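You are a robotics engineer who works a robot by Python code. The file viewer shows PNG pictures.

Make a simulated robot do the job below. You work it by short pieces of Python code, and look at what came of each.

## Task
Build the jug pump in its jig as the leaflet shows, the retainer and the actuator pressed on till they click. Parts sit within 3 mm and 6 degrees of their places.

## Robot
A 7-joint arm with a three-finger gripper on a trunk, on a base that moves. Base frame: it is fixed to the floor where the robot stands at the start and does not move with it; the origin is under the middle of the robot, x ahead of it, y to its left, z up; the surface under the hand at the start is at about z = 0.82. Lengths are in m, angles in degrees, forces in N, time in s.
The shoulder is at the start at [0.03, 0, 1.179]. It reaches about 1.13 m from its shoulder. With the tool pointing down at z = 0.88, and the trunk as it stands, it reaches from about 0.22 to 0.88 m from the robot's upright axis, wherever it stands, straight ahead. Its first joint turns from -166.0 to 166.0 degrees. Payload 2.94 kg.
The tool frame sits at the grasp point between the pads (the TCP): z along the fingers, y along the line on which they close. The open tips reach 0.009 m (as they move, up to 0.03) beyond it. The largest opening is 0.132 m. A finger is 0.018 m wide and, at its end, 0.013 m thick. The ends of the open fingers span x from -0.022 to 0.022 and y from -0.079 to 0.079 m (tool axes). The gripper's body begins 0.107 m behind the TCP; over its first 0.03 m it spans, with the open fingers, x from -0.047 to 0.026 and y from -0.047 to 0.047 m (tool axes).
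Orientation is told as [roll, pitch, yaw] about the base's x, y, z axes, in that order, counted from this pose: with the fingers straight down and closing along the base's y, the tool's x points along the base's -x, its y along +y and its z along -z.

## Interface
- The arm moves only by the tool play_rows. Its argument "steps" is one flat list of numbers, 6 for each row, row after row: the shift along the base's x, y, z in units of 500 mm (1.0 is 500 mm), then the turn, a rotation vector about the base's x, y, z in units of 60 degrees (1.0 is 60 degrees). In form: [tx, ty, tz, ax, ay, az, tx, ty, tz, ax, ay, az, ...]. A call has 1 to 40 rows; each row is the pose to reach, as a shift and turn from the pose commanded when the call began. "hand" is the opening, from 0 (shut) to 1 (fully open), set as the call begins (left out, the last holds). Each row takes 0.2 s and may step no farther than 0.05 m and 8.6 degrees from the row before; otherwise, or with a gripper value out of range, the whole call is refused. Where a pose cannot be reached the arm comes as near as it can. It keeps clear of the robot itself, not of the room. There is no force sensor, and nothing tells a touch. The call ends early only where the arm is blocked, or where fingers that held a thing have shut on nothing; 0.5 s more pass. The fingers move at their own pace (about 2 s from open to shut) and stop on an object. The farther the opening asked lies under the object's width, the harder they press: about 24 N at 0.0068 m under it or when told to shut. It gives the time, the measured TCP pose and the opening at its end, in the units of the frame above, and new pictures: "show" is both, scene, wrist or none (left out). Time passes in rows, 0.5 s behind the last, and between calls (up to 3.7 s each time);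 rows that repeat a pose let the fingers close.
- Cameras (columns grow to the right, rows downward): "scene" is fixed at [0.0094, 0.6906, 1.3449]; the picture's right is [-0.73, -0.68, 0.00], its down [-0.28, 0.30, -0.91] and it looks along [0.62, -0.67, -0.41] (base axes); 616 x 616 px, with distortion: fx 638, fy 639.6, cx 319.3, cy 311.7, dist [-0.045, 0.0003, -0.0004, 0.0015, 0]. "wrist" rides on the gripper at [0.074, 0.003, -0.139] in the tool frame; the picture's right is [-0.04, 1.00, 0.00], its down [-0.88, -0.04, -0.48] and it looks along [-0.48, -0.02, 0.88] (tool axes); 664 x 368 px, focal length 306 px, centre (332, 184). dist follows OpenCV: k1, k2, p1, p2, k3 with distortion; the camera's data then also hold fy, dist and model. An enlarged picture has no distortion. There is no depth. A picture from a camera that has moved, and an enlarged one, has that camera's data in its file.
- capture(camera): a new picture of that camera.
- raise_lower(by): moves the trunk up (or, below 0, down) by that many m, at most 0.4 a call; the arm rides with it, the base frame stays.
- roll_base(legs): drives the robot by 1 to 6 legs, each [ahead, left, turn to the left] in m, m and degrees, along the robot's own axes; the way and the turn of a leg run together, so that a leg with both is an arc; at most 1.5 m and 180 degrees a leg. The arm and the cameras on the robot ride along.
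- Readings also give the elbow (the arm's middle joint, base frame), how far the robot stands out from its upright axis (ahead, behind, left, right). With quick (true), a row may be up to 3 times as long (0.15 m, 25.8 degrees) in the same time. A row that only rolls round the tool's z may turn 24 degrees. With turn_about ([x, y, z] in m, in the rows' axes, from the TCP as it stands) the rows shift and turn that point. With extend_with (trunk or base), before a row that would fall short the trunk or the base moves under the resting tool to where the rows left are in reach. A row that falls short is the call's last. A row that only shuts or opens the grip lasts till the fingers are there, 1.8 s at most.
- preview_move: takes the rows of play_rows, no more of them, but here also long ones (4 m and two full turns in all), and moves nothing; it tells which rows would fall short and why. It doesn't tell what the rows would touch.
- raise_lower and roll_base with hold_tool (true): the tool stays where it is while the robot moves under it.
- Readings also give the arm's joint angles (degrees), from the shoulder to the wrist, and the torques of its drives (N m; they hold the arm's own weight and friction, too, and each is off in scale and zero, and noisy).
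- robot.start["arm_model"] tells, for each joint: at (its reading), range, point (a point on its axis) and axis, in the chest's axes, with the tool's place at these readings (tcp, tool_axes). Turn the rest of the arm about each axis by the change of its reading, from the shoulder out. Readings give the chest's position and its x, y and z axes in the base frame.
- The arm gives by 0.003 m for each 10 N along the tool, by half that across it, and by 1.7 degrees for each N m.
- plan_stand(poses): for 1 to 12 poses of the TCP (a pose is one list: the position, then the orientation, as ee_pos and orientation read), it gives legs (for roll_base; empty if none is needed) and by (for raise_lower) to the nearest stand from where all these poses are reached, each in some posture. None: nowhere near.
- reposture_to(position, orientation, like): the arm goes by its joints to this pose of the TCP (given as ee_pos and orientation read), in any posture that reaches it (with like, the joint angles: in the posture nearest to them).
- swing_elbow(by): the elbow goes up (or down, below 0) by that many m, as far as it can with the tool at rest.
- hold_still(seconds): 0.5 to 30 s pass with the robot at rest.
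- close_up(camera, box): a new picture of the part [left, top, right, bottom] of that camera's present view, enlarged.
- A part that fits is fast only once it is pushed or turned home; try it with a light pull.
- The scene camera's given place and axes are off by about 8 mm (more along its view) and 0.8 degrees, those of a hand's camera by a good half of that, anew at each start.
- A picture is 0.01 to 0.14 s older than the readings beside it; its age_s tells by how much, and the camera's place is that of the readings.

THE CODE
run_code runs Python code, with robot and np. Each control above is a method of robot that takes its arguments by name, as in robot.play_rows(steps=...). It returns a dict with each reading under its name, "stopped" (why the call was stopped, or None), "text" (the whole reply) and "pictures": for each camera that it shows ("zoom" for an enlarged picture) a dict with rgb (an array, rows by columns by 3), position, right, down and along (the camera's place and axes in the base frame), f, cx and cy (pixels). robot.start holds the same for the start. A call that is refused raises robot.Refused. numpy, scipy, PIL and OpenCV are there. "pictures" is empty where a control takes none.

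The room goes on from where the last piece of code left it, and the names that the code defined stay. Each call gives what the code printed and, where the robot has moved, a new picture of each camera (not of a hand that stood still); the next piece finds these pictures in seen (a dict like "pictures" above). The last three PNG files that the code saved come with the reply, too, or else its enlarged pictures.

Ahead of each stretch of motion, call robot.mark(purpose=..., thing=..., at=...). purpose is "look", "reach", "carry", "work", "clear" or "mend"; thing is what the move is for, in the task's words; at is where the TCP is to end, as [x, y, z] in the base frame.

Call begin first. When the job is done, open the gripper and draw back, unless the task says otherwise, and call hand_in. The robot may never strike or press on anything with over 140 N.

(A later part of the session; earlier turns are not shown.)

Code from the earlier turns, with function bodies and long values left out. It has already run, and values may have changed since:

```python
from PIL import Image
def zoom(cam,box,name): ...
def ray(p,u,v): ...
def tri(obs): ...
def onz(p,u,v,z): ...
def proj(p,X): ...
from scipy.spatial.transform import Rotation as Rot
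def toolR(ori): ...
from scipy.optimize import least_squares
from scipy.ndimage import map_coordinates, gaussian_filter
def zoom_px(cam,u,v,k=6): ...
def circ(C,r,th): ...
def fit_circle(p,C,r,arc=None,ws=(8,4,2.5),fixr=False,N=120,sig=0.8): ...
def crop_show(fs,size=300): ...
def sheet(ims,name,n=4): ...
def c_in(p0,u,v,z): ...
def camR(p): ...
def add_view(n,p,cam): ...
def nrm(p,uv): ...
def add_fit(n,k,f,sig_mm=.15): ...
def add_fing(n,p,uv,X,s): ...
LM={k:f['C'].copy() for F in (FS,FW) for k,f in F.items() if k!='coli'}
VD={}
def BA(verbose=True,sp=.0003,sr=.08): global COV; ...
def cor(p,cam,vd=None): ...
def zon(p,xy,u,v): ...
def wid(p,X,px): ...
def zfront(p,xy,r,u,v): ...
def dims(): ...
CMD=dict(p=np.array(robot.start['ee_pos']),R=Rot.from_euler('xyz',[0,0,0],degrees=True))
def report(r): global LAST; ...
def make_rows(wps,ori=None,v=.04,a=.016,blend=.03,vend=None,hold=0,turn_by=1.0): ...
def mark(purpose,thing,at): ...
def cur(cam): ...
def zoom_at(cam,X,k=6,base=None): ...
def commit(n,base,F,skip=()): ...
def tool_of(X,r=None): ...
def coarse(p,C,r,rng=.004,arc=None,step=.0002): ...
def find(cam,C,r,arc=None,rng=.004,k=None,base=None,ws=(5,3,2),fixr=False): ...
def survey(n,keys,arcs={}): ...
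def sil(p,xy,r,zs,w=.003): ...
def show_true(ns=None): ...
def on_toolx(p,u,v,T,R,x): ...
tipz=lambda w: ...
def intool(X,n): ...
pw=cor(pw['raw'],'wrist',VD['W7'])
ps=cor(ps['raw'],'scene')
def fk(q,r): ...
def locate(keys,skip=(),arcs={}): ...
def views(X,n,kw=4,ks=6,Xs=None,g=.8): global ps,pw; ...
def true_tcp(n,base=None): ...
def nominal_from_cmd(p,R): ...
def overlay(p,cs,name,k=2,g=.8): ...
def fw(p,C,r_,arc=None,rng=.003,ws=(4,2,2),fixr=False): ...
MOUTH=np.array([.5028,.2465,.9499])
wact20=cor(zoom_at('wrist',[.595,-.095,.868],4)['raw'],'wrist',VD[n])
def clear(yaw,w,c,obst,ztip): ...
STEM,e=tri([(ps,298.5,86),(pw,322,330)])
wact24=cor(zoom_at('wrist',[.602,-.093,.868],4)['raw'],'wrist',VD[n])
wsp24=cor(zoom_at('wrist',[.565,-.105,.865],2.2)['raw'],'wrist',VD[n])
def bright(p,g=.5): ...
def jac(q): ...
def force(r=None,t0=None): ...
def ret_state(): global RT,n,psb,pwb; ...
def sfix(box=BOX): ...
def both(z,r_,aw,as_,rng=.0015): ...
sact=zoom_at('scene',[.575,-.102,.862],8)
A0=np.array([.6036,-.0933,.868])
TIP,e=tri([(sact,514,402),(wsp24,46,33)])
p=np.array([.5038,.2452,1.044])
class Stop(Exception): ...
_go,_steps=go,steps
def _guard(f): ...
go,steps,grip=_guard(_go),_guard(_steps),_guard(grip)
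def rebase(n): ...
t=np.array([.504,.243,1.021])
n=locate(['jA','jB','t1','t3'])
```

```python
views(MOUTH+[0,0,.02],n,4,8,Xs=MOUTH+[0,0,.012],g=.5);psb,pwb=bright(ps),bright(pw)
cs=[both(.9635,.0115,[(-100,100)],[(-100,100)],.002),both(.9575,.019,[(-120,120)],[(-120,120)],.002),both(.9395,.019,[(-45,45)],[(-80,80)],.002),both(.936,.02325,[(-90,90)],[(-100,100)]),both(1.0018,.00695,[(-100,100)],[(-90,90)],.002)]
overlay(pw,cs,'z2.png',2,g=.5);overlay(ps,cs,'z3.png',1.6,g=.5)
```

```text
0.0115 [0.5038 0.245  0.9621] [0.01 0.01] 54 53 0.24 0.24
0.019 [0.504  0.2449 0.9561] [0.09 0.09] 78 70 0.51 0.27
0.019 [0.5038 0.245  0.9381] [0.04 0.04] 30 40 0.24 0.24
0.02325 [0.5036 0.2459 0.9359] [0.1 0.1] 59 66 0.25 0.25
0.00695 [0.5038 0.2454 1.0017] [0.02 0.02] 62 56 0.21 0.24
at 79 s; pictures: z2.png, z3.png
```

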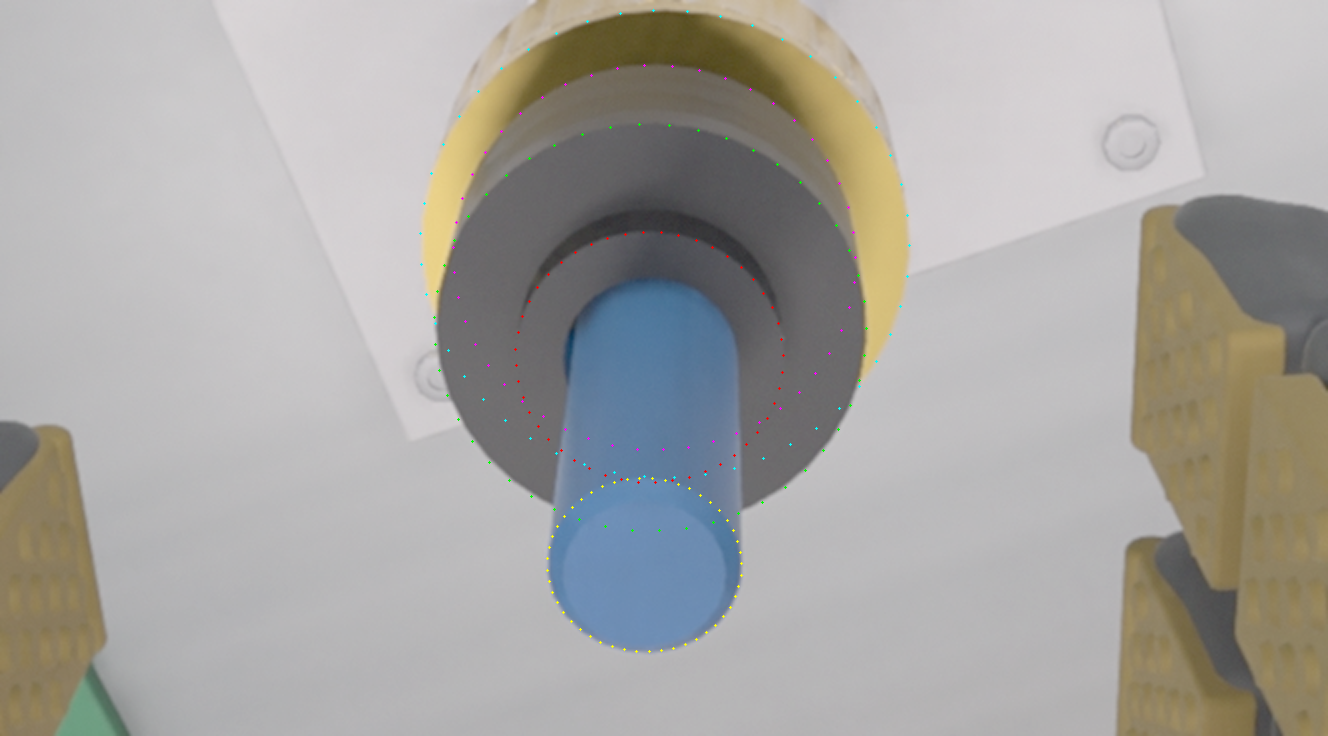

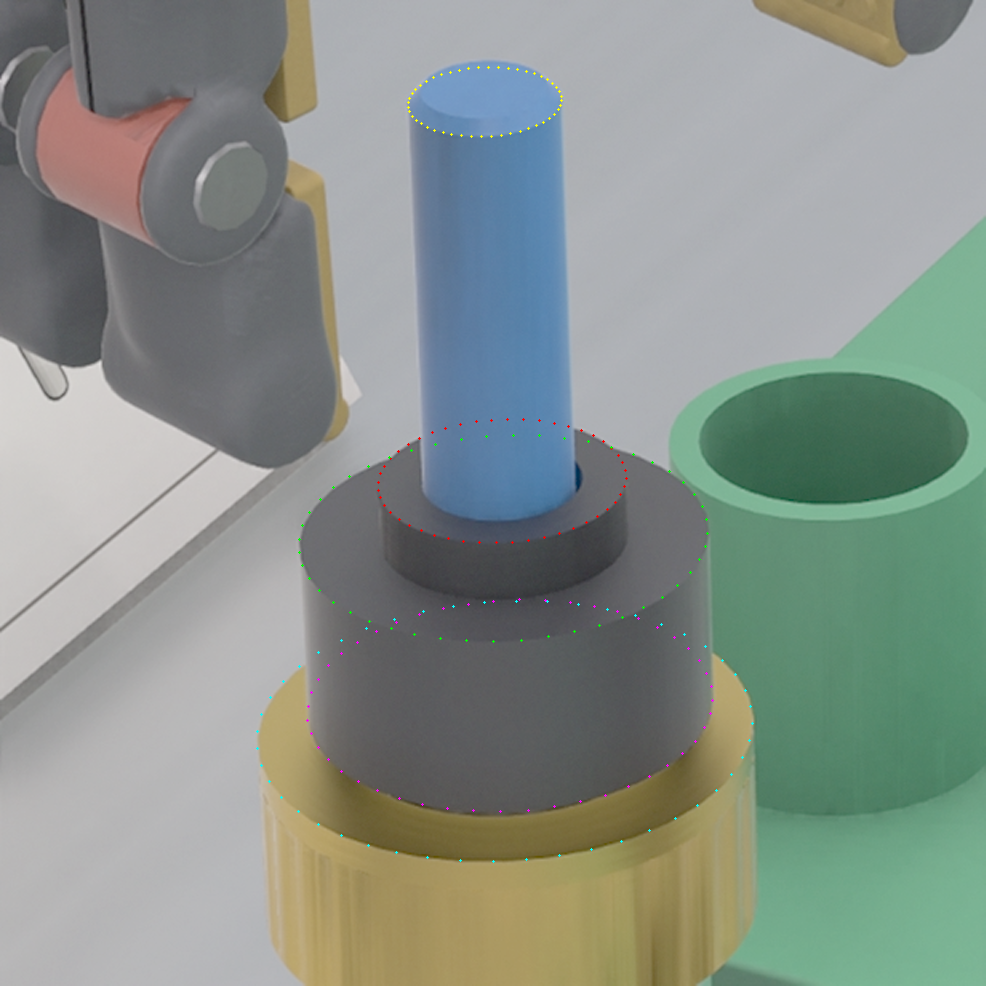

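```python
rebase(n)
t=np.array([.5037,.2458,.974])
mark('mend','retainer',t)
r=go([[t[0],t[1],1.005],t],0,w=.047,a=.006,blend=.01,turn_by=.6)
n=locate(['jA','jB','t1']);print(intool([.5038,.245,.9621],n))
if np.abs(intool([.5038,.245,.9621],n)[:2]).max()<.0018:
    r=grip(.026)
    n=locate(['jA','jB','t1']);print(force());views(MOUTH+[0,0,.0],n,3.8,14,Xs=MOUTH+[-.004,-.004,-.002],g=.5);psb,pwb=bright(ps),bright(pw)
    cs=[both(.9621,.0115,[(-100,100)],[(0,120)]),both(.9561,.019,[(-70,70)],[(0,120)]),both(.9381,.019,[(-45,45)],[(0,80)]),both(.936,.02325,[(-55,55)],[(0,95)])]
```

```text
t 80.2 stop None pos [0.5035, 0.2436, 0.971] d_mm [-0.2 -2.2 -3. ] ori [-0.3, 0.4, 0.0] w 0.0463 
  q [-26.9, 12.5, 30.4, 97.0, 0.0, 40.3, 27.2] tau [0.13, -23.87, -22.29, -9.23, 0.15, -0.34, -0.04] chest [0.0048, 0.0048, 1.1769]
jA [-0.57 -0.17  0.  ] r 3.7 err 0.42 115
jB [-0.7  -0.24  0.  ] r 3.66 err 0.43 110
t1 [-0.46  0.02  0.  ] r 3.76 err 0.29 120
W35 true [0.5028 0.2452 0.9731] -cmd [-0.9 -0.6 -0.9] -read [-0.7  1.6  2.1] [-0.13  0.34  0.15]
[-0.0011 -0.0002  0.011 ]
t 81.4 stop None pos [0.5038, 0.2439, 0.9713] d_mm [ 0.1 -1.9 -2.7] ori [0.0, 0.0, 0.0] w 0.0368 
  q [-26.8, 12.3, 30.4, 97.2, 0.1, 39.9, 27.0] tau [-0.21, -23.82, -21.6, -8.92, 0.15, -0.24, 0.04] chest [0.0048, 0.0048, 1.1769]
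jA [-0.35 -0.79  0.  ] r 3.67 err 0.39 106
jB [-0.34 -0.77  0.  ] r 3.66 err 0.45 108
t1 [-0.24 -0.86  0.  ] r 3.77 err 0.26 120
W36 true [0.5032 0.2457 0.9727] -cmd [-0.5 -0.1 -1.3] -read [-0.6  1.8  1.4] [0.05 0.06 0.09]
[ 0.2 -0.1  0.6]
0.0115 [0.5034 0.2455 0.9624] [0. 0.] 55 34 0.22 0.03
0.019 [0.5035 0.2454 0.9564] [0.03 0.03] 45 37 0.24 0.23
0.019 [0.5034 0.2454 0.9384] [0.04 0.04] 30 22 0.23 0.24
0.02325 [0.5034 0.2461 0.9361] [0.07 0.07] 35 31 0.24 0.25
at 81 s; pictures: scene, wrist, z1.png, z2.png, z3.png
```

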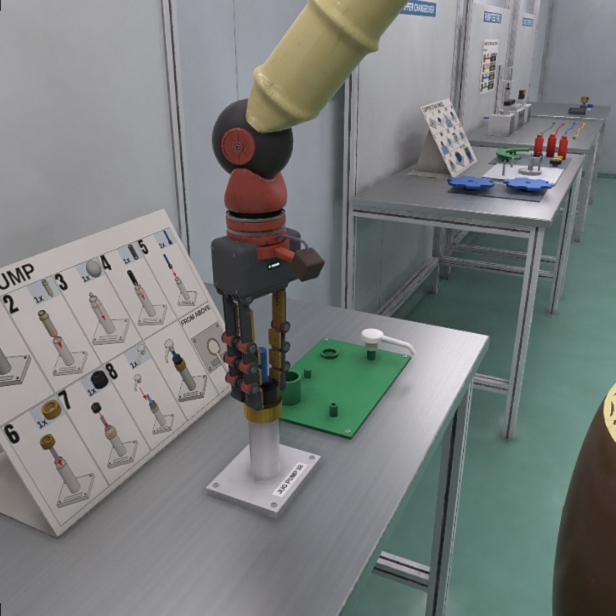

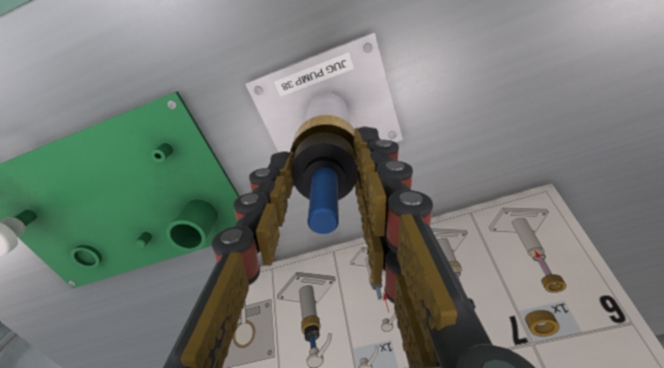

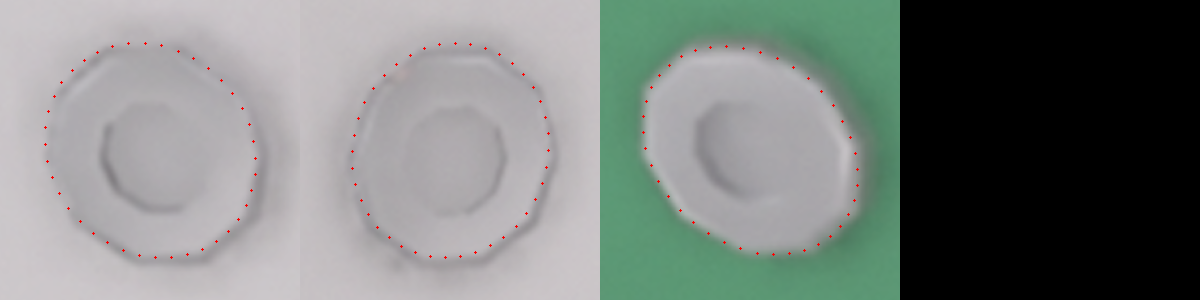

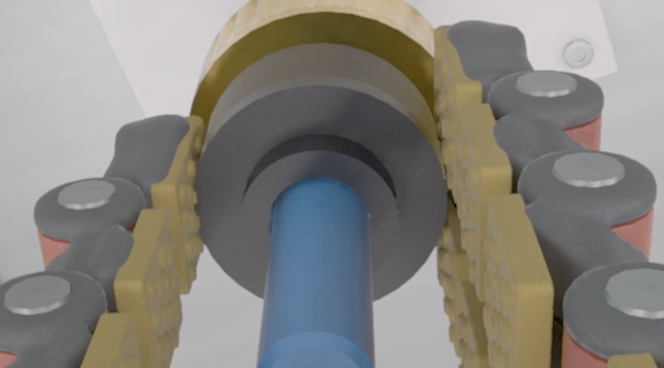

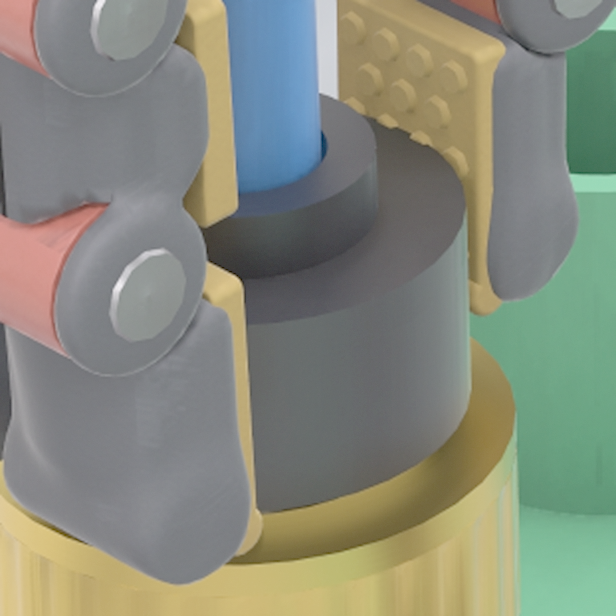

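```python
d=np.array([-.0012,-.0003])
mark('mend','retainer',CMD['p']+[0,0,-.0027])
r=steps([[*d*f,-z] for f,z in ((.2,.003),(.6,.007),(.9,.010),(1,.011),(1,.011))])
n=locate(['jA','jB','t1']);print(force());views(MOUTH+[0,0,.0],n,3.8,14,Xs=MOUTH+[-.004,-.004,-.002],g=.5);psb,pwb=bright(ps),bright(pw)
cs=[both(.9615,.0115,[(-100,100)],[(0,120)]),both(.9555,.019,[(-70,70)],[(0,120)]),both(.9375,.019,[(-45,45)],[(0,80)]),both(.936,.02325,[(-55,55)],[(0,95)])]
```

```text
t 82.5 stop None pos [0.5043, 0.2441, 0.9699] d_mm [ 1.8 -1.4  6.9] ori [0.0, -0.1, 0.0] w 0.0368 
  q [-26.9, 12.8, 30.5, 96.8, 0.0, 39.8, 27.2] tau [-1.88, -13.1, -12.99, -4.56, 0.69, -1.23, 0.0] chest [0.0017, 0.0022, 1.1778]
jA [1.31 0.25 0.  ] r 3.91 err 0.33 102
jB [ 1.47 -0.02  0.  ] r 3.88 err 0.32 119
t1 [1.25 0.2  0.  ] r 3.76 err 0.25 120
W37 true [0.5029 0.2452 0.9715] -cmd [ 0.4 -0.3  8.5] -read [-1.4  1.1  1.6] [ 0.11 -0.06  0.13]
[-1.6 -4.4 22.1]
0.0115 [0.5034 0.245  0.9609] [0.13 0.13] 55 36 0.23 0.23
0.019 [0.5036 0.245  0.9549] [0.09 0.09] 45 35 0.22 0.32
0.019 [0.5035 0.245  0.9369] [0.09 0.09] 30 26 0.24 0.23
0.02325 [0.5034 0.2459 0.9359] [0.06 0.06] 32 31 0.22 0.22
at 83 s; pictures: scene, wrist, z1.png, z2.png, z3.png
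```

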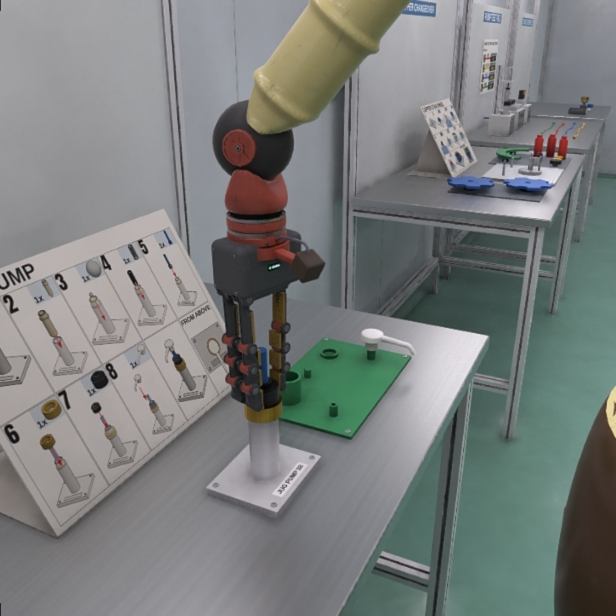

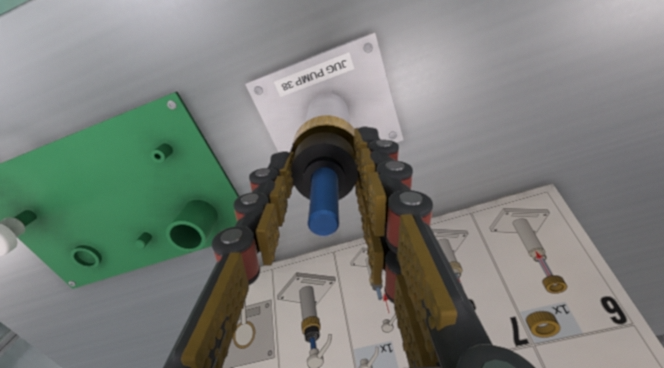

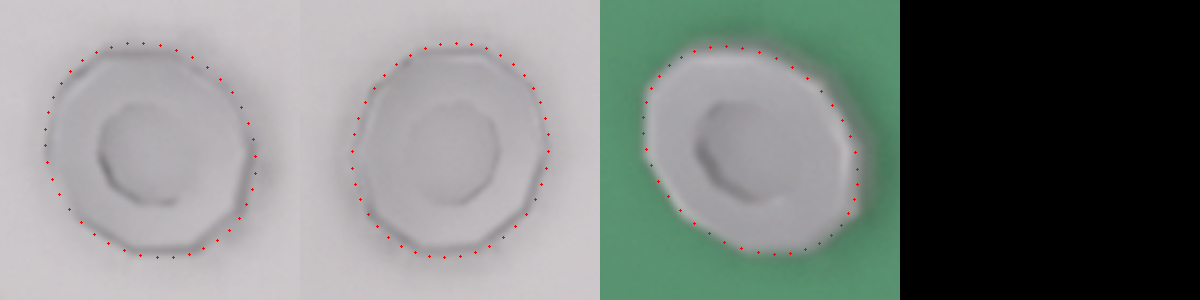

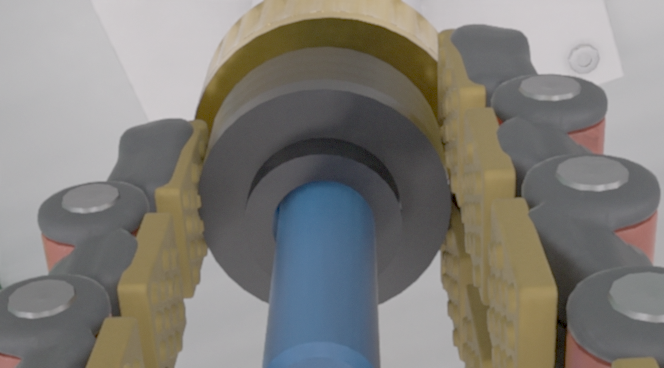

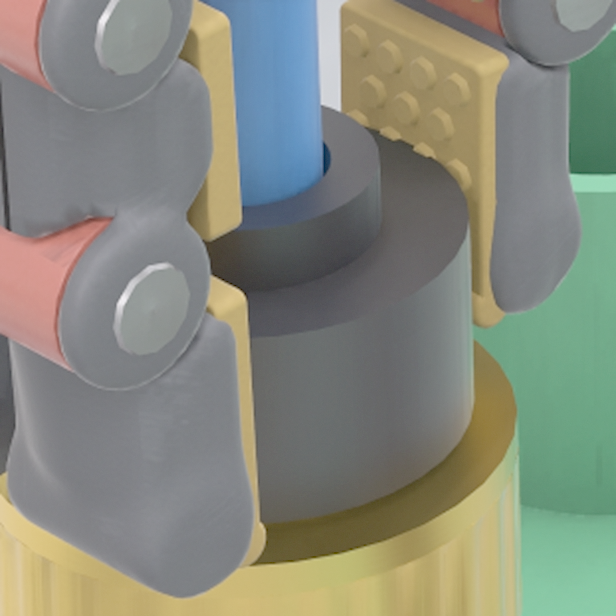

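```python
d=np.array([.0011,.0007])
mark('work','retainer',CMD['p']+[d[0],d[1],.013])
r=steps([[*d*f,z] for f,z in ((.3,.004),(.7,.008),(1,.0115),(1,.013))])
n=locate(['jA','jB','t1']);print(force());views(MOUTH+[0,0,.0],n,3.8,14,Xs=MOUTH+[-.004,-.004,-.002],g=.5);psb,pwb=bright(ps),bright(pw)
dz=true_tcp(n)[0][2]-.9713
cs=[both(.9609+dz,.0115,[(-100,100)],[(0,120)]),both(.9549+dz,.019,[(-70,70)],[(0,120)]),both(.9369+dz,.019,[(-45,45)],[(0,80)]),both(.9359+dz,.02325,[(-55,55)],[(0,95)])]
```

```text
t 83.7 stop None pos [0.5049, 0.2446, 0.974] d_mm [ 1.3 -1.6 -2. ] ori [0.0, 0.0, 0.0] w 0.0368 
  q [-26.9, 12.2, 30.4, 97.2, 0.2, 40.1, 27.1] tau [0.03, -23.28, -23.1, -9.46, 0.15, -0.28, 0.07] chest [0.0036, 0.0043, 1.1794]
jA [0.14 0.04 0.  ] r 3.68 err 0.42 103
jB [0.27 0.41 0.  ] r 3.89 err 0.41 110
t1 [ 0.2  -0.01  0.  ] r 3.77 err 0.26 120
W38 true [0.5036 0.2462 0.975 ] -cmd [-0. -0. -1.] -read [-1.3  1.6  1. ] [0.13 0.16 0.15]
[-0.2 -0.2 -0.1]
0.0115 [0.5039 0.2459 0.9643] [0.07 0.07] 55 35 0.23 0.27
0.019 [0.504  0.2459 0.9583] [0.09 0.09] 46 34 0.24 0.22
0.019 [0.5039 0.246  0.9403] [0.07 0.07] 30 25 0.24 0.22
0.02325 [0.5038 0.2469 0.9393] [0.12 0.12] 33 31 0.24 0.29
at 84 s; pictures: scene, wrist, z1.png, z2.png, z3.png
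```

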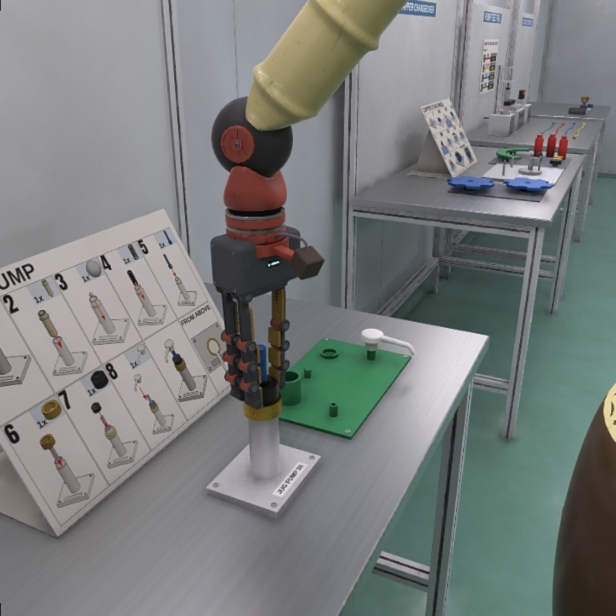

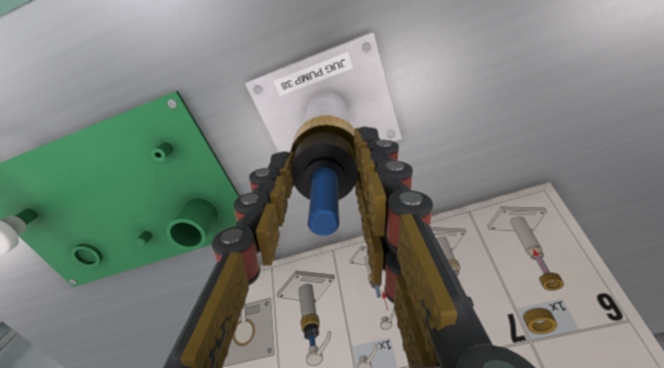

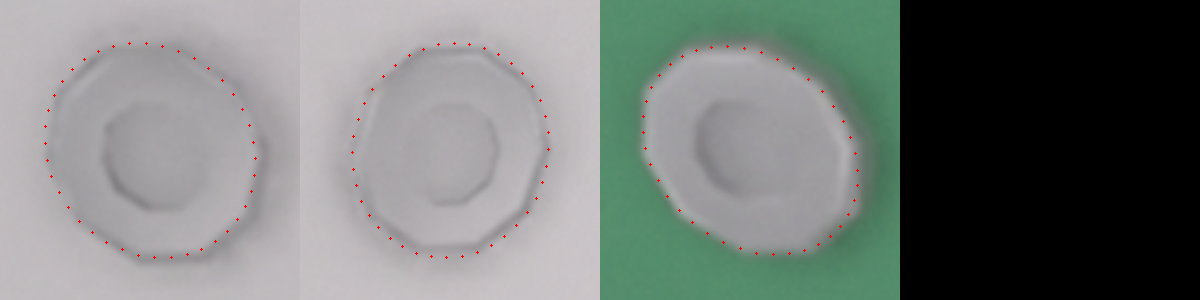

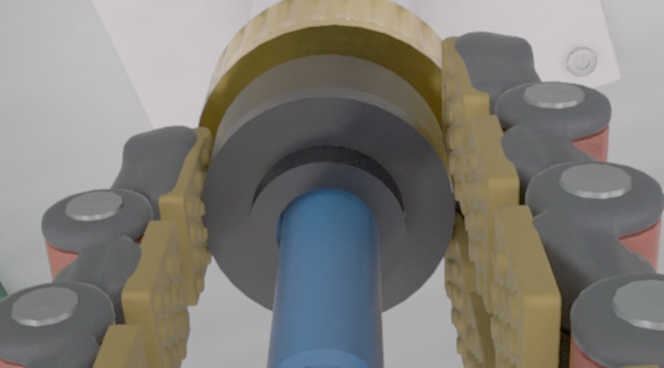

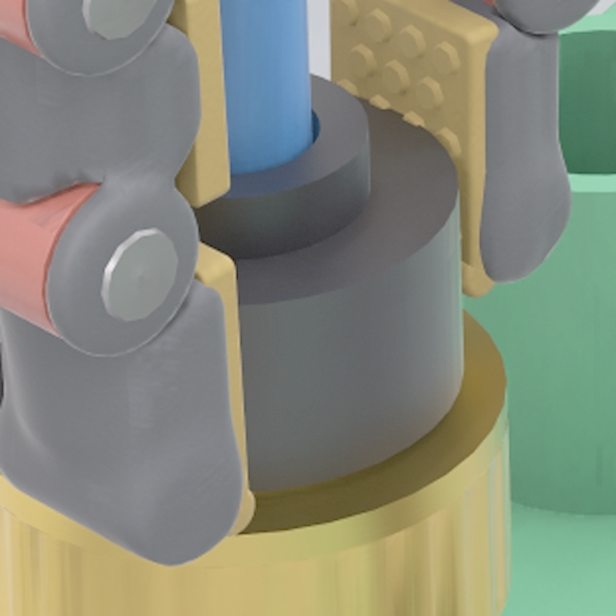

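```python
mark('clear','retainer',CMD['p']+[0,0,-.0037])
r=steps([[-.0002,0,-.0025],[-.0003,0,-.0037]])
r=grip(.052)
p=CMD['p'].copy();t=np.array([A0[0],A0[1],.8905])-np.array([-.0006,-.0007,-.001])
mark('reach','actuator',t)
r=go([[p[0],p[1],1.066],[p[0]+.028,p[1]-.10,1.066],[t[0],t[1],.975],t],17.5,blend=[.022,.05,.04],a=.009,turn_by=.85)
n=locate(['t1','t2','t3']);print(intool(A0,n));views([.58,-.1,.868],n,2.1,6,g=1)
```

```text
t 84.4 stop None pos [0.5043, 0.2452, 0.9719] d_mm [ 1.  -1.  -0.4] ori [0.0, 0.0, -0.1] w 0.0368 
  q [-26.9, 12.4, 30.5, 97.1, 0.1, 39.8, 27.1] tau [-0.37, -23.53, -22.08, -9.13, 0.15, -0.24, 0.01] chest [0.0036, 0.0042, 1.1795]
t 85.2 stop None pos [0.5031, 0.2452, 0.9705] d_mm [-0.2 -1.  -1.8] ori [-0.1, 0.0, 0.0] w 0.052 
  q [-26.9, 12.5, 30.5, 97.1, 0.1, 39.8, 27.1] tau [0.7, -24.01, -22.3, -9.0, 0.2, -0.28, -0.02] chest [0.0038, 0.0044, 1.1794]
t 89.8 stop None pos [0.6046, -0.0931, 0.8893] d_mm [ 0.4 -0.5 -2.2] ori [-0.2, 0.2, 17.2] w 0.052 
  q [9.6, 24.3, 32.1, 87.8, -0.3, 35.7, -26.3] tau [0.04, -28.55, -22.95, -8.23, 0.06, -0.29, 0.11] chest [0.0053, 0.0011, 1.1772]
t1 [ 4.  -3.8  0. ] r 3.8 err nan 0
t2 [-0.27  0.55  0.  ] r 3.8 err 0.51 119
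t3 [-0.8 -2.   0. ] r 3.8 err nan 0
skipped ['t1', 't3']
W39 true [ 0.6041 -0.0921  0.89  ] -cmd [-0.1  0.5 -1.5] -read [-0.5  1.   0.7] [-0.11  0.14 17.5 ]
[ 0.0008 -0.001   0.022 ]
at 90 s; pictures: scene, wrist, z1.png, z2.png, z3.png
```

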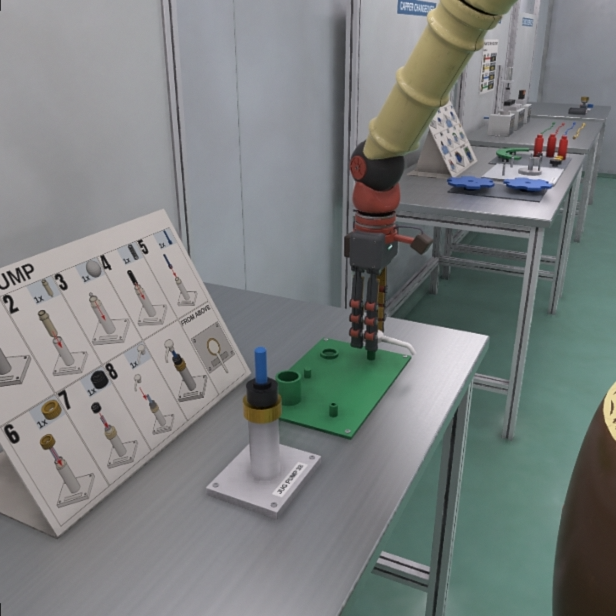

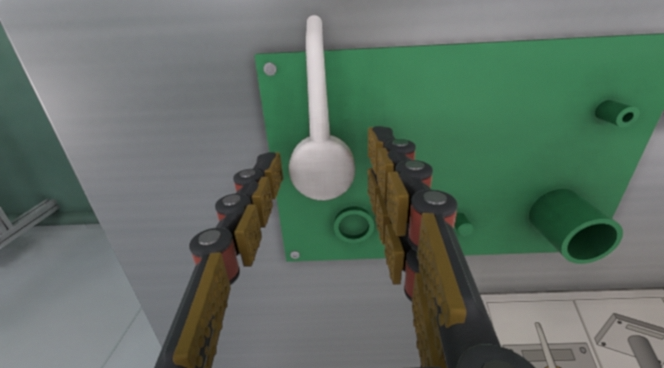

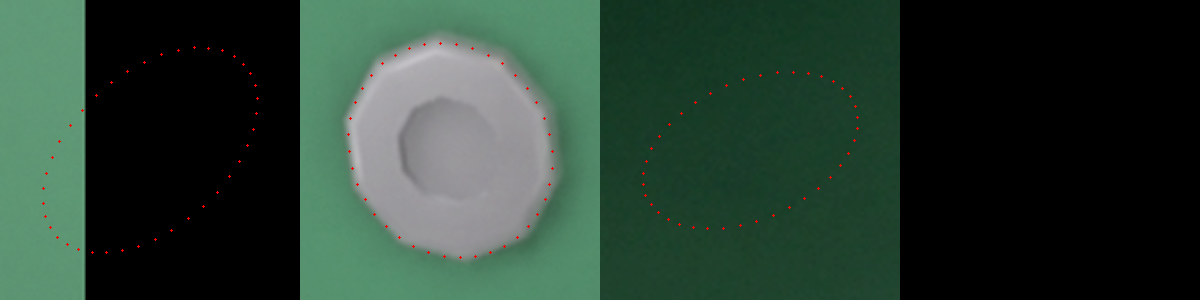

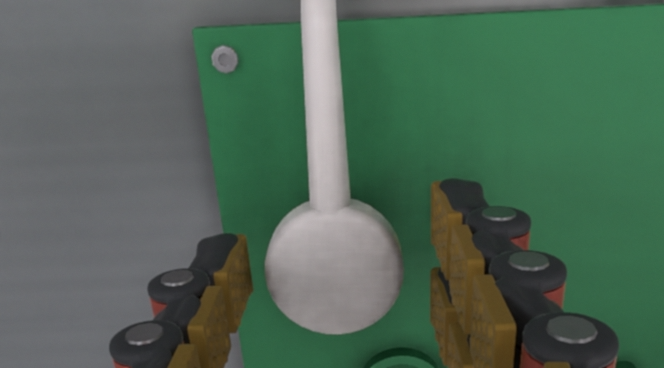

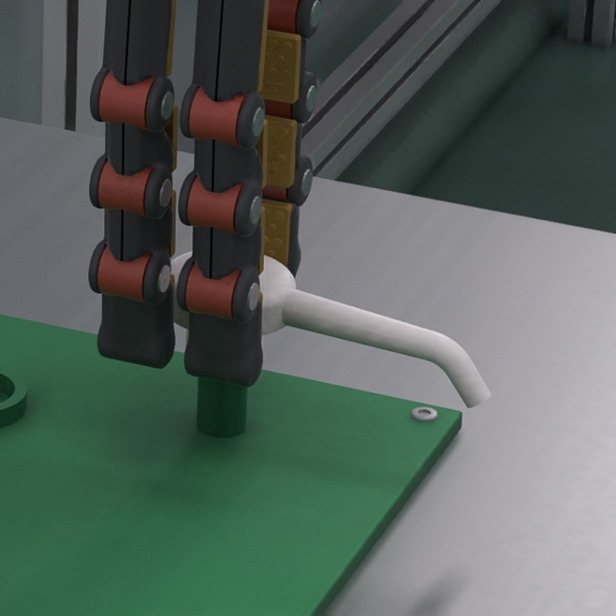

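```python
ph=cor(zoom_at('wrist',A0,4.5)['raw'],'wrist',VD[n])
fa=fw(ph,[A0[0],A0[1],.8635],.019,arc=[(-75,-20),(20,75)],fixr=True);fb=fw(ph,[A0[0],A0[1],.8725],.019,arc=[(105,255)],fixr=True)
fsb=fw(sact,[A0[0],A0[1],.8635],.019,arc=[(-80,55)],fixr=True);fsk=fw(sact,[A0[0],A0[1],.8455],.0108,arc=[(-80,80)],fixr=True)
f20=fw(wact20,[A0[0],A0[1],.8455],.0108,arc=[(-80,80)],fixr=True);f20b=fw(wact20,[A0[0],A0[1],.8635],.019,arc=[(-80,55)],fixr=True)
HB=tri([(ph,*proj(ph,fa['C'])),(sact,*proj(sact,fsb['C'])),(wact20,*proj(wact20,f20b['C']))]);SK=tri([(wact20,*proj(wact20,f20['C'])),(sact,*proj(sact,fsk['C']))])
print('head bottom',HB,intool(HB[0],n),'skirt bottom',SK,intool(SK[0],n));print(intool(fa['C'],n),intool(fb['C'],n))
pt=cor(zoom_at('wrist',TIP,6)['raw'],'wrist',VD[n])
overlay(ph,[(fa['C'],.019),(fb['C'],.019)],'z1.png',1.5,1);overlay(sact,[(fsb['C'],.019),(fsk['C'],.0108)],'z2.png',1.5,1);overlay(pt,[(TIP,.0045)],'z3.png',1,1)
```

```text
head bottom (array([ 0.6035, -0.094 ,  0.8622]), [0.49186879944258743, 0.41556407504486687, 0.16819929954573248]) [ 0.001  -0.0016  0.0278] skirt bottom (array([ 0.6045, -0.0941,  0.8435]), [0.04086289246711386, 0.04086289246718132]) [ 0.0001 -0.002   0.0465]
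[ 0.0011 -0.0015  0.0265] [ 0.0015 -0.0013  0.0175]
at 90 s; pictures: z1.png, z2.png, z3.png
```

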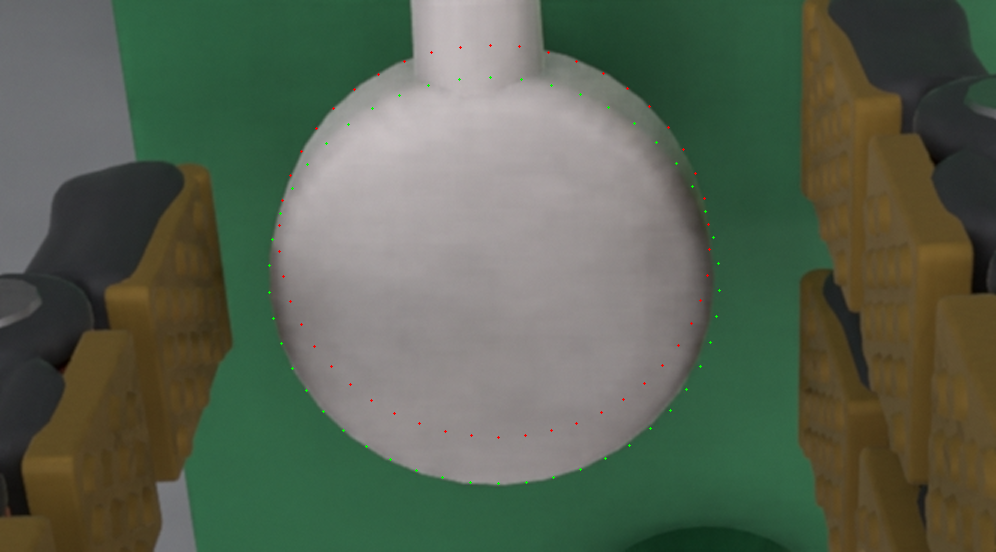

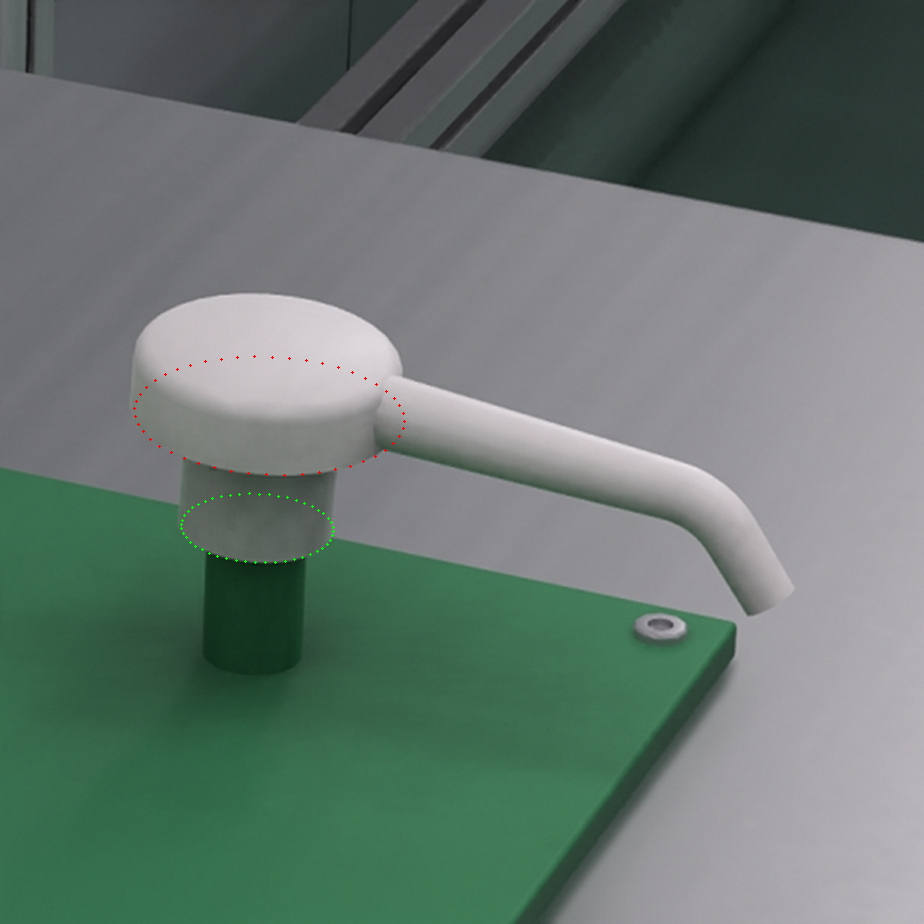

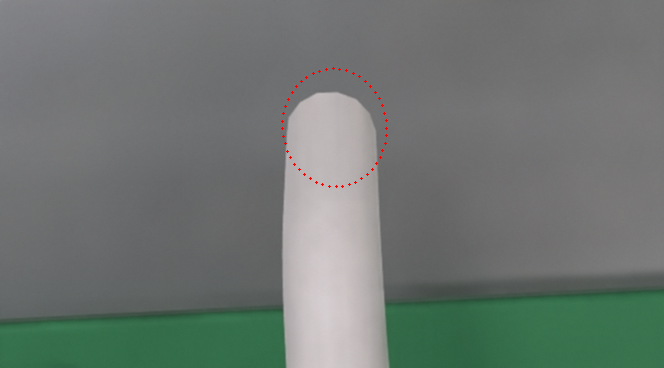

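```python
def edge_pts(p,P,Nn,w,sig=.8):
    img=np.stack([gaussian_filter(p['rgb'][...,i].astype(float),sig) for i in range(3)],-1)
    s=np.arange(-w-1,w+1.01,.1);Q=P[:,None]+s[None,:,None]*Nn[:,None]
    V=np.stack([map_coordinates(img[...,i],[Q[...,1]-.5,Q[...,0]-.5],order=1,mode='nearest') for i in range(3)],-1)
    G=np.linalg.norm(V[:,20:]-V[:,:-20],axis=-1);ss=s[10:-10];j=G.argmax(1);E=P+ss[j][:,None]*Nn
    return E,(j>0)&(j<len(ss)-1)&(G.max(1)>6)&(E>2).all(1)&(E[:,0]<img.shape[1]-2)&(E[:,1]<img.shape[0]-2)
def curve(p,x,c,eps=0):
    O=x[:3];Rm=Rot.from_rotvec([x[3],x[4],0]).as_matrix();rs,rh,h=x[5:8]
    cam=(p['position']-O)@Rm;a0=np.arctan2(cam[1],cam[0]);kind,part,rg=c;r_=rs if part=='s' else rh
    if kind=='arc': L=circ([0,0,0 if part=='s' else h],r_,a0+np.radians(np.linspace(*rg,20))+eps)
    else:
        a=a0+rg[0]*np.arccos(r_/np.hypot(*cam[:2]));z=np.linspace(rg[1],rg[2],10)+eps*.01;L=np.c_[np.full(10,r_*np.cos(a)),np.full(10,r_*np.sin(a)),z]
    return proj(p,O+L@Rm.T)
def fit_act(x,spec,free=range(8),ws=(5,3,2)):
    x=np.array(x,float);free=list(free)
    for w in ws:
        D=[]
        for p,c in spec:
            P=curve(p,x,c);Tn=curve(p,x,c,1e-3)-P;Tn/=np.linalg.norm(Tn,axis=1)[:,None];Nn=np.c_[Tn[:,1],-Tn[:,0]];D.append((p,c,Nn,*edge_pts(p,P,Nn,w)))
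        def res(y):
            xx=x.copy();xx[free]=y;return np.concatenate([((curve(p,xx,c)-E)*Nn).sum(1)[ok] for p,c,Nn,E,ok in D])
        o=least_squares(res,x[free],loss='cauchy',f_scale=w/4,x_scale=1e-3);x[free]=o.x
    print(x[:3],'tilt',np.degrees(x[3:5]).round(2),(x[5:]*1000).round(2),'err',np.median(np.abs(o.fun)).round(2),[int(d[4].sum()) for d in D]);return x
spec=[(sact,('arc','s',(-85,85))),(sact,('arc','h',(-85,45))),(sact,('side','s',(1,0,.008))),(sact,('side','s',(-1,0,.008))),(sact,('side','h',(-1,.019,.026))),
(wact20,('arc','s',(-85,85))),(wact20,('arc','h',(-85,50))),(wact20,('side','s',(1,0,.003))),(wact20,('side','s',(-1,0,.003))),(wact20,('side','h',(-1,.02,.026)))]
XA=fit_act([*SK[0],0.012,-0.04,.0108,.019,.0187],spec)
spec2=spec+[(ph,('arc','h',(-80,-20))),(ph,('arc','h',(20,80))),(wact24,('arc','s',(-60,60))),(wact24,('arc','h',(-80,45)))]
XB=fit_act(XA,spec2)
```

```text
[ 0.6046 -0.0939  0.844 ] tilt [ 0.14 -2.33] [11.08 18.96 18.25] err 0.31 [19, 14, 7, 10, 10, 20, 20, 10, 10, 10]
[ 0.6047 -0.094   0.844 ] tilt [-0.39 -2.5 ] [11.09 18.96 18.43] err 0.31 [20, 13, 4, 10, 10, 20, 20, 10, 10, 10, 20, 19, 20, 20]
at 90 s; pictures: none, as the robot has not moved
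```

```python
d=np.array([-.0015,-.0018,0]);rv=-2.4*np.array([-.30,.954,0])
r=steps([d*.7,d],w=.044,rv=[rv*.7,rv])
r=grip(.028)
n=locate(['t2']);print(force())
ph2=cor(zoom_at('wrist',A0,4.5)['raw'],'wrist',VD[n]);pt2=cor(zoom_at('wrist',TIP,6)['raw'],'wrist',VD[n]);sact2=zoom_at('scene',[.575,-.102,.862],8)
fa2=fw(ph2,[A0[0],A0[1],.8622],.019,arc=[(-70,-20),(20,70)],fixr=True);fb2=fw(ph2,[A0[0],A0[1],.8725],.019,arc=[(110,250)],fixr=True);print(intool(fa2['C'],n),intool(fb2['C'],n))
overlay(ph2,[(fa2['C'],.019),(fb2['C'],.019)],'z1.png',1.5,1);overlay(pt2,[(TIP,.0045)],'z3.png',1,1)
Image.fromarray(np.concatenate([sact['rgb'],sact2['rgb']],1)).save('z2.png');print(sact['cx'],sact2['cx'],sact['cy'],sact2['cy'])
```

```text
t 90.8 stop None pos [0.604, -0.0946, 0.8894] d_mm [ 1.3 -0.2 -2.1] ori [0.0, -1.9, 17.3] w 0.0438 
  q [10.3, 23.1, 32.9, 89.0, 1.8, 33.0, -28.8] tau [0.07, -27.93, -22.6, -7.97, 0.18, -0.34, 0.0] chest [0.0052, 0.0011, 1.1772]
t 92.3 stop None pos [0.6026, -0.0944, 0.8905] d_mm [-0.1 -0.  -1. ] ori [-0.5, -2.2, 17.2] w 0.0372 
  q [10.1, 22.8, 33.0, 89.2, 1.1, 32.5, -28.1] tau [-0.13, -26.51, -21.5, -6.66, 0.24, 0.07, -0.01] chest [0.005, 0.001, 1.1772]
t2 [-0.38  0.28  0.  ] r 3.78 err 0.51 119
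W40 true [ 0.6028 -0.0938  0.8899] -cmd [ 0.1  0.6 -1.6] -read [ 0.2  0.6 -0.6] [-0.41 -2.21 17.53]
[ 2.4 -0.9 -2.2]
[0.0002 0.     0.0277] [ 0.0009 -0.      0.0174]
-245.4 -245.4 61.9 61.9
at 92 s; pictures: scene, wrist, z1.png, z3.png, z2.png
```

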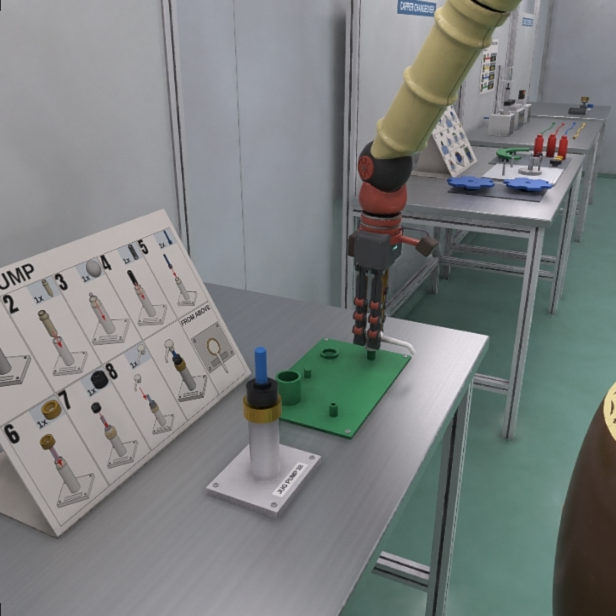

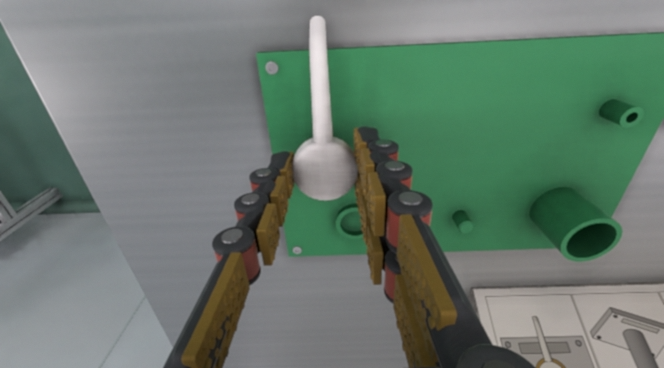

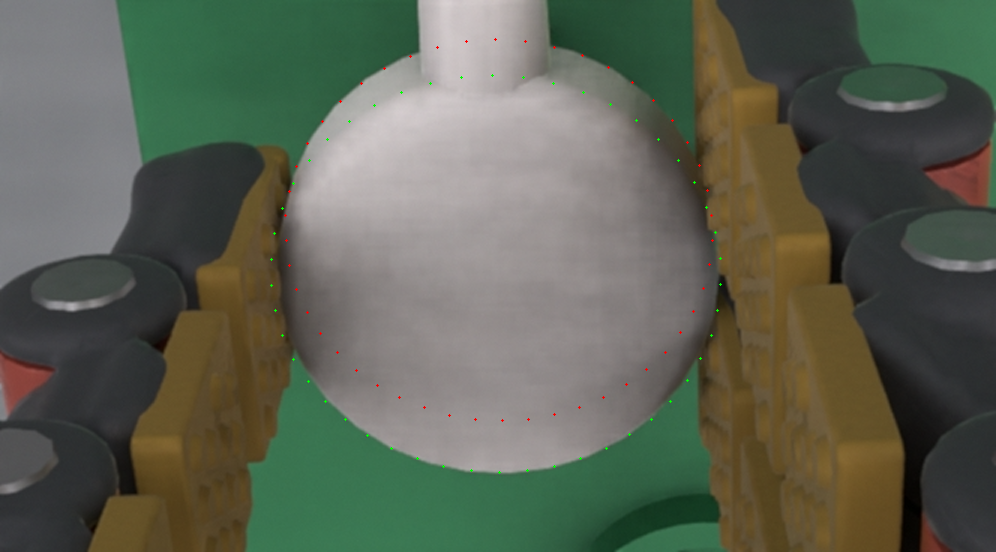

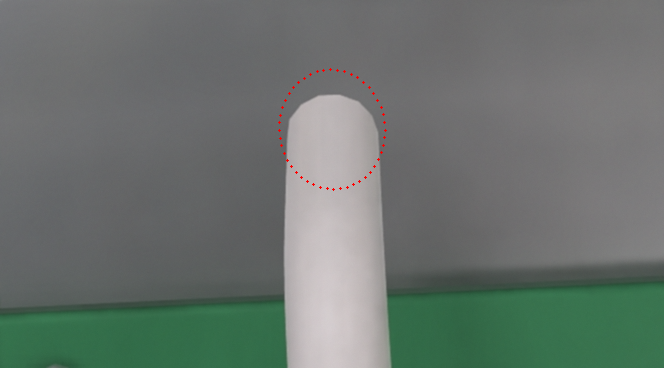

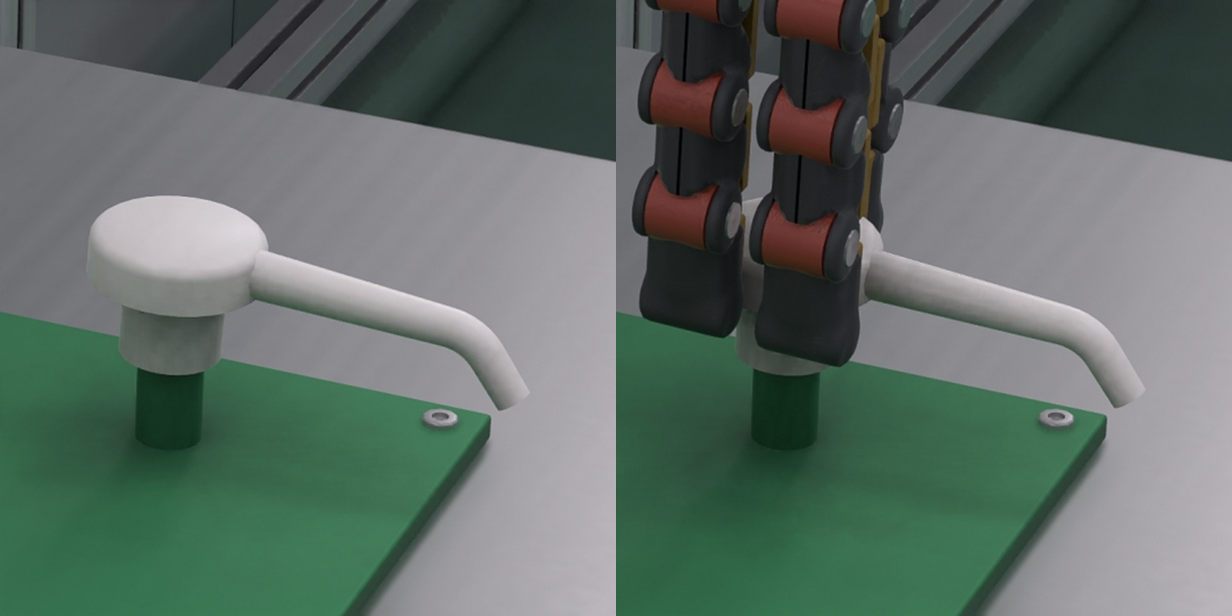

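```python
SKT=intool(XB[:3],n);TIPT=intool(TIP,n);print(SKT,TIPT)
pS=zoom_at('scene',[.5035,.246,.985],8);fS=fw(bright(pS),[.5035,.246,1.0017],.00695,arc=[(-90,90)],rng=.002,fixr=True);print('stem',fS['C'])
fR=fw(bright(pS),[.5035,.246,.9609],.0115,arc=[(-100,100)],rng=.002,fixr=True);print('ret',fR['C'])
p=CMD['p'].copy();t=np.array([fS['C'][0],fS['C'][1],1.053])-np.array([-.0002,0,-.001])
mark('carry','actuator',[t[0],t[1],1.033])
r=go([[p[0],p[1],.99],[p[0]-.055,p[1]+.19,1.076],[t[0],t[1],1.076],t],17.4,blend=[.055,.06,.02],a=.008,v=.038,turn_by=.9)
n=locate(['jA','jB','jC','jD','t1','t3']);views([.49,.242,1.01],n,2.4,6,Xs=[.485,.24,1.0],g=.9)
```

```text
[ 0.     -0.0005  0.0459] [0.0764 0.0004 0.0377]
stem [0.5042 0.2459 1.0017]
ret [0.5042 0.2455 0.9609]
t 97.0 stop None pos [0.5054, 0.2449, 1.0525] d_mm [ 1.  -1.  -1.5] ori [-0.3, 0.1, 17.3] w 0.0372 
  q [-26.9, 7.3, 27.1, 96.3, -0.4, 49.1, 10.3] tau [0.51, -22.71, -22.67, -10.56, 0.22, -0.18, 0.01] chest [0.004, 0.0041, 1.1776]
jA [-0.15  0.77  0.  ] r 3.7 err 0.43 110
jB [0.16 1.28 0.  ] r 3.95 err 0.28 119
jC [-0.17  1.4   0.  ] r 3.65 err 0.51 89
jD [0.54 0.94 0.  ] r 3.63 err 0.46 117
t1 [-0.07  0.55  0.  ] r 3.75 err 0.28 120
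t3 [0.39 0.4  0.  ] r 3.8 err 0.24 120
skipped ['jD']
W41 true [0.5049 0.2459 1.053 ] -cmd [ 0.5 -0.  -1. ] -read [-0.5  1.   0.5] [-0.22  0.01 17.31]
at 97 s; pictures: scene, wrist, z1.png, z2.png, z3.png
```

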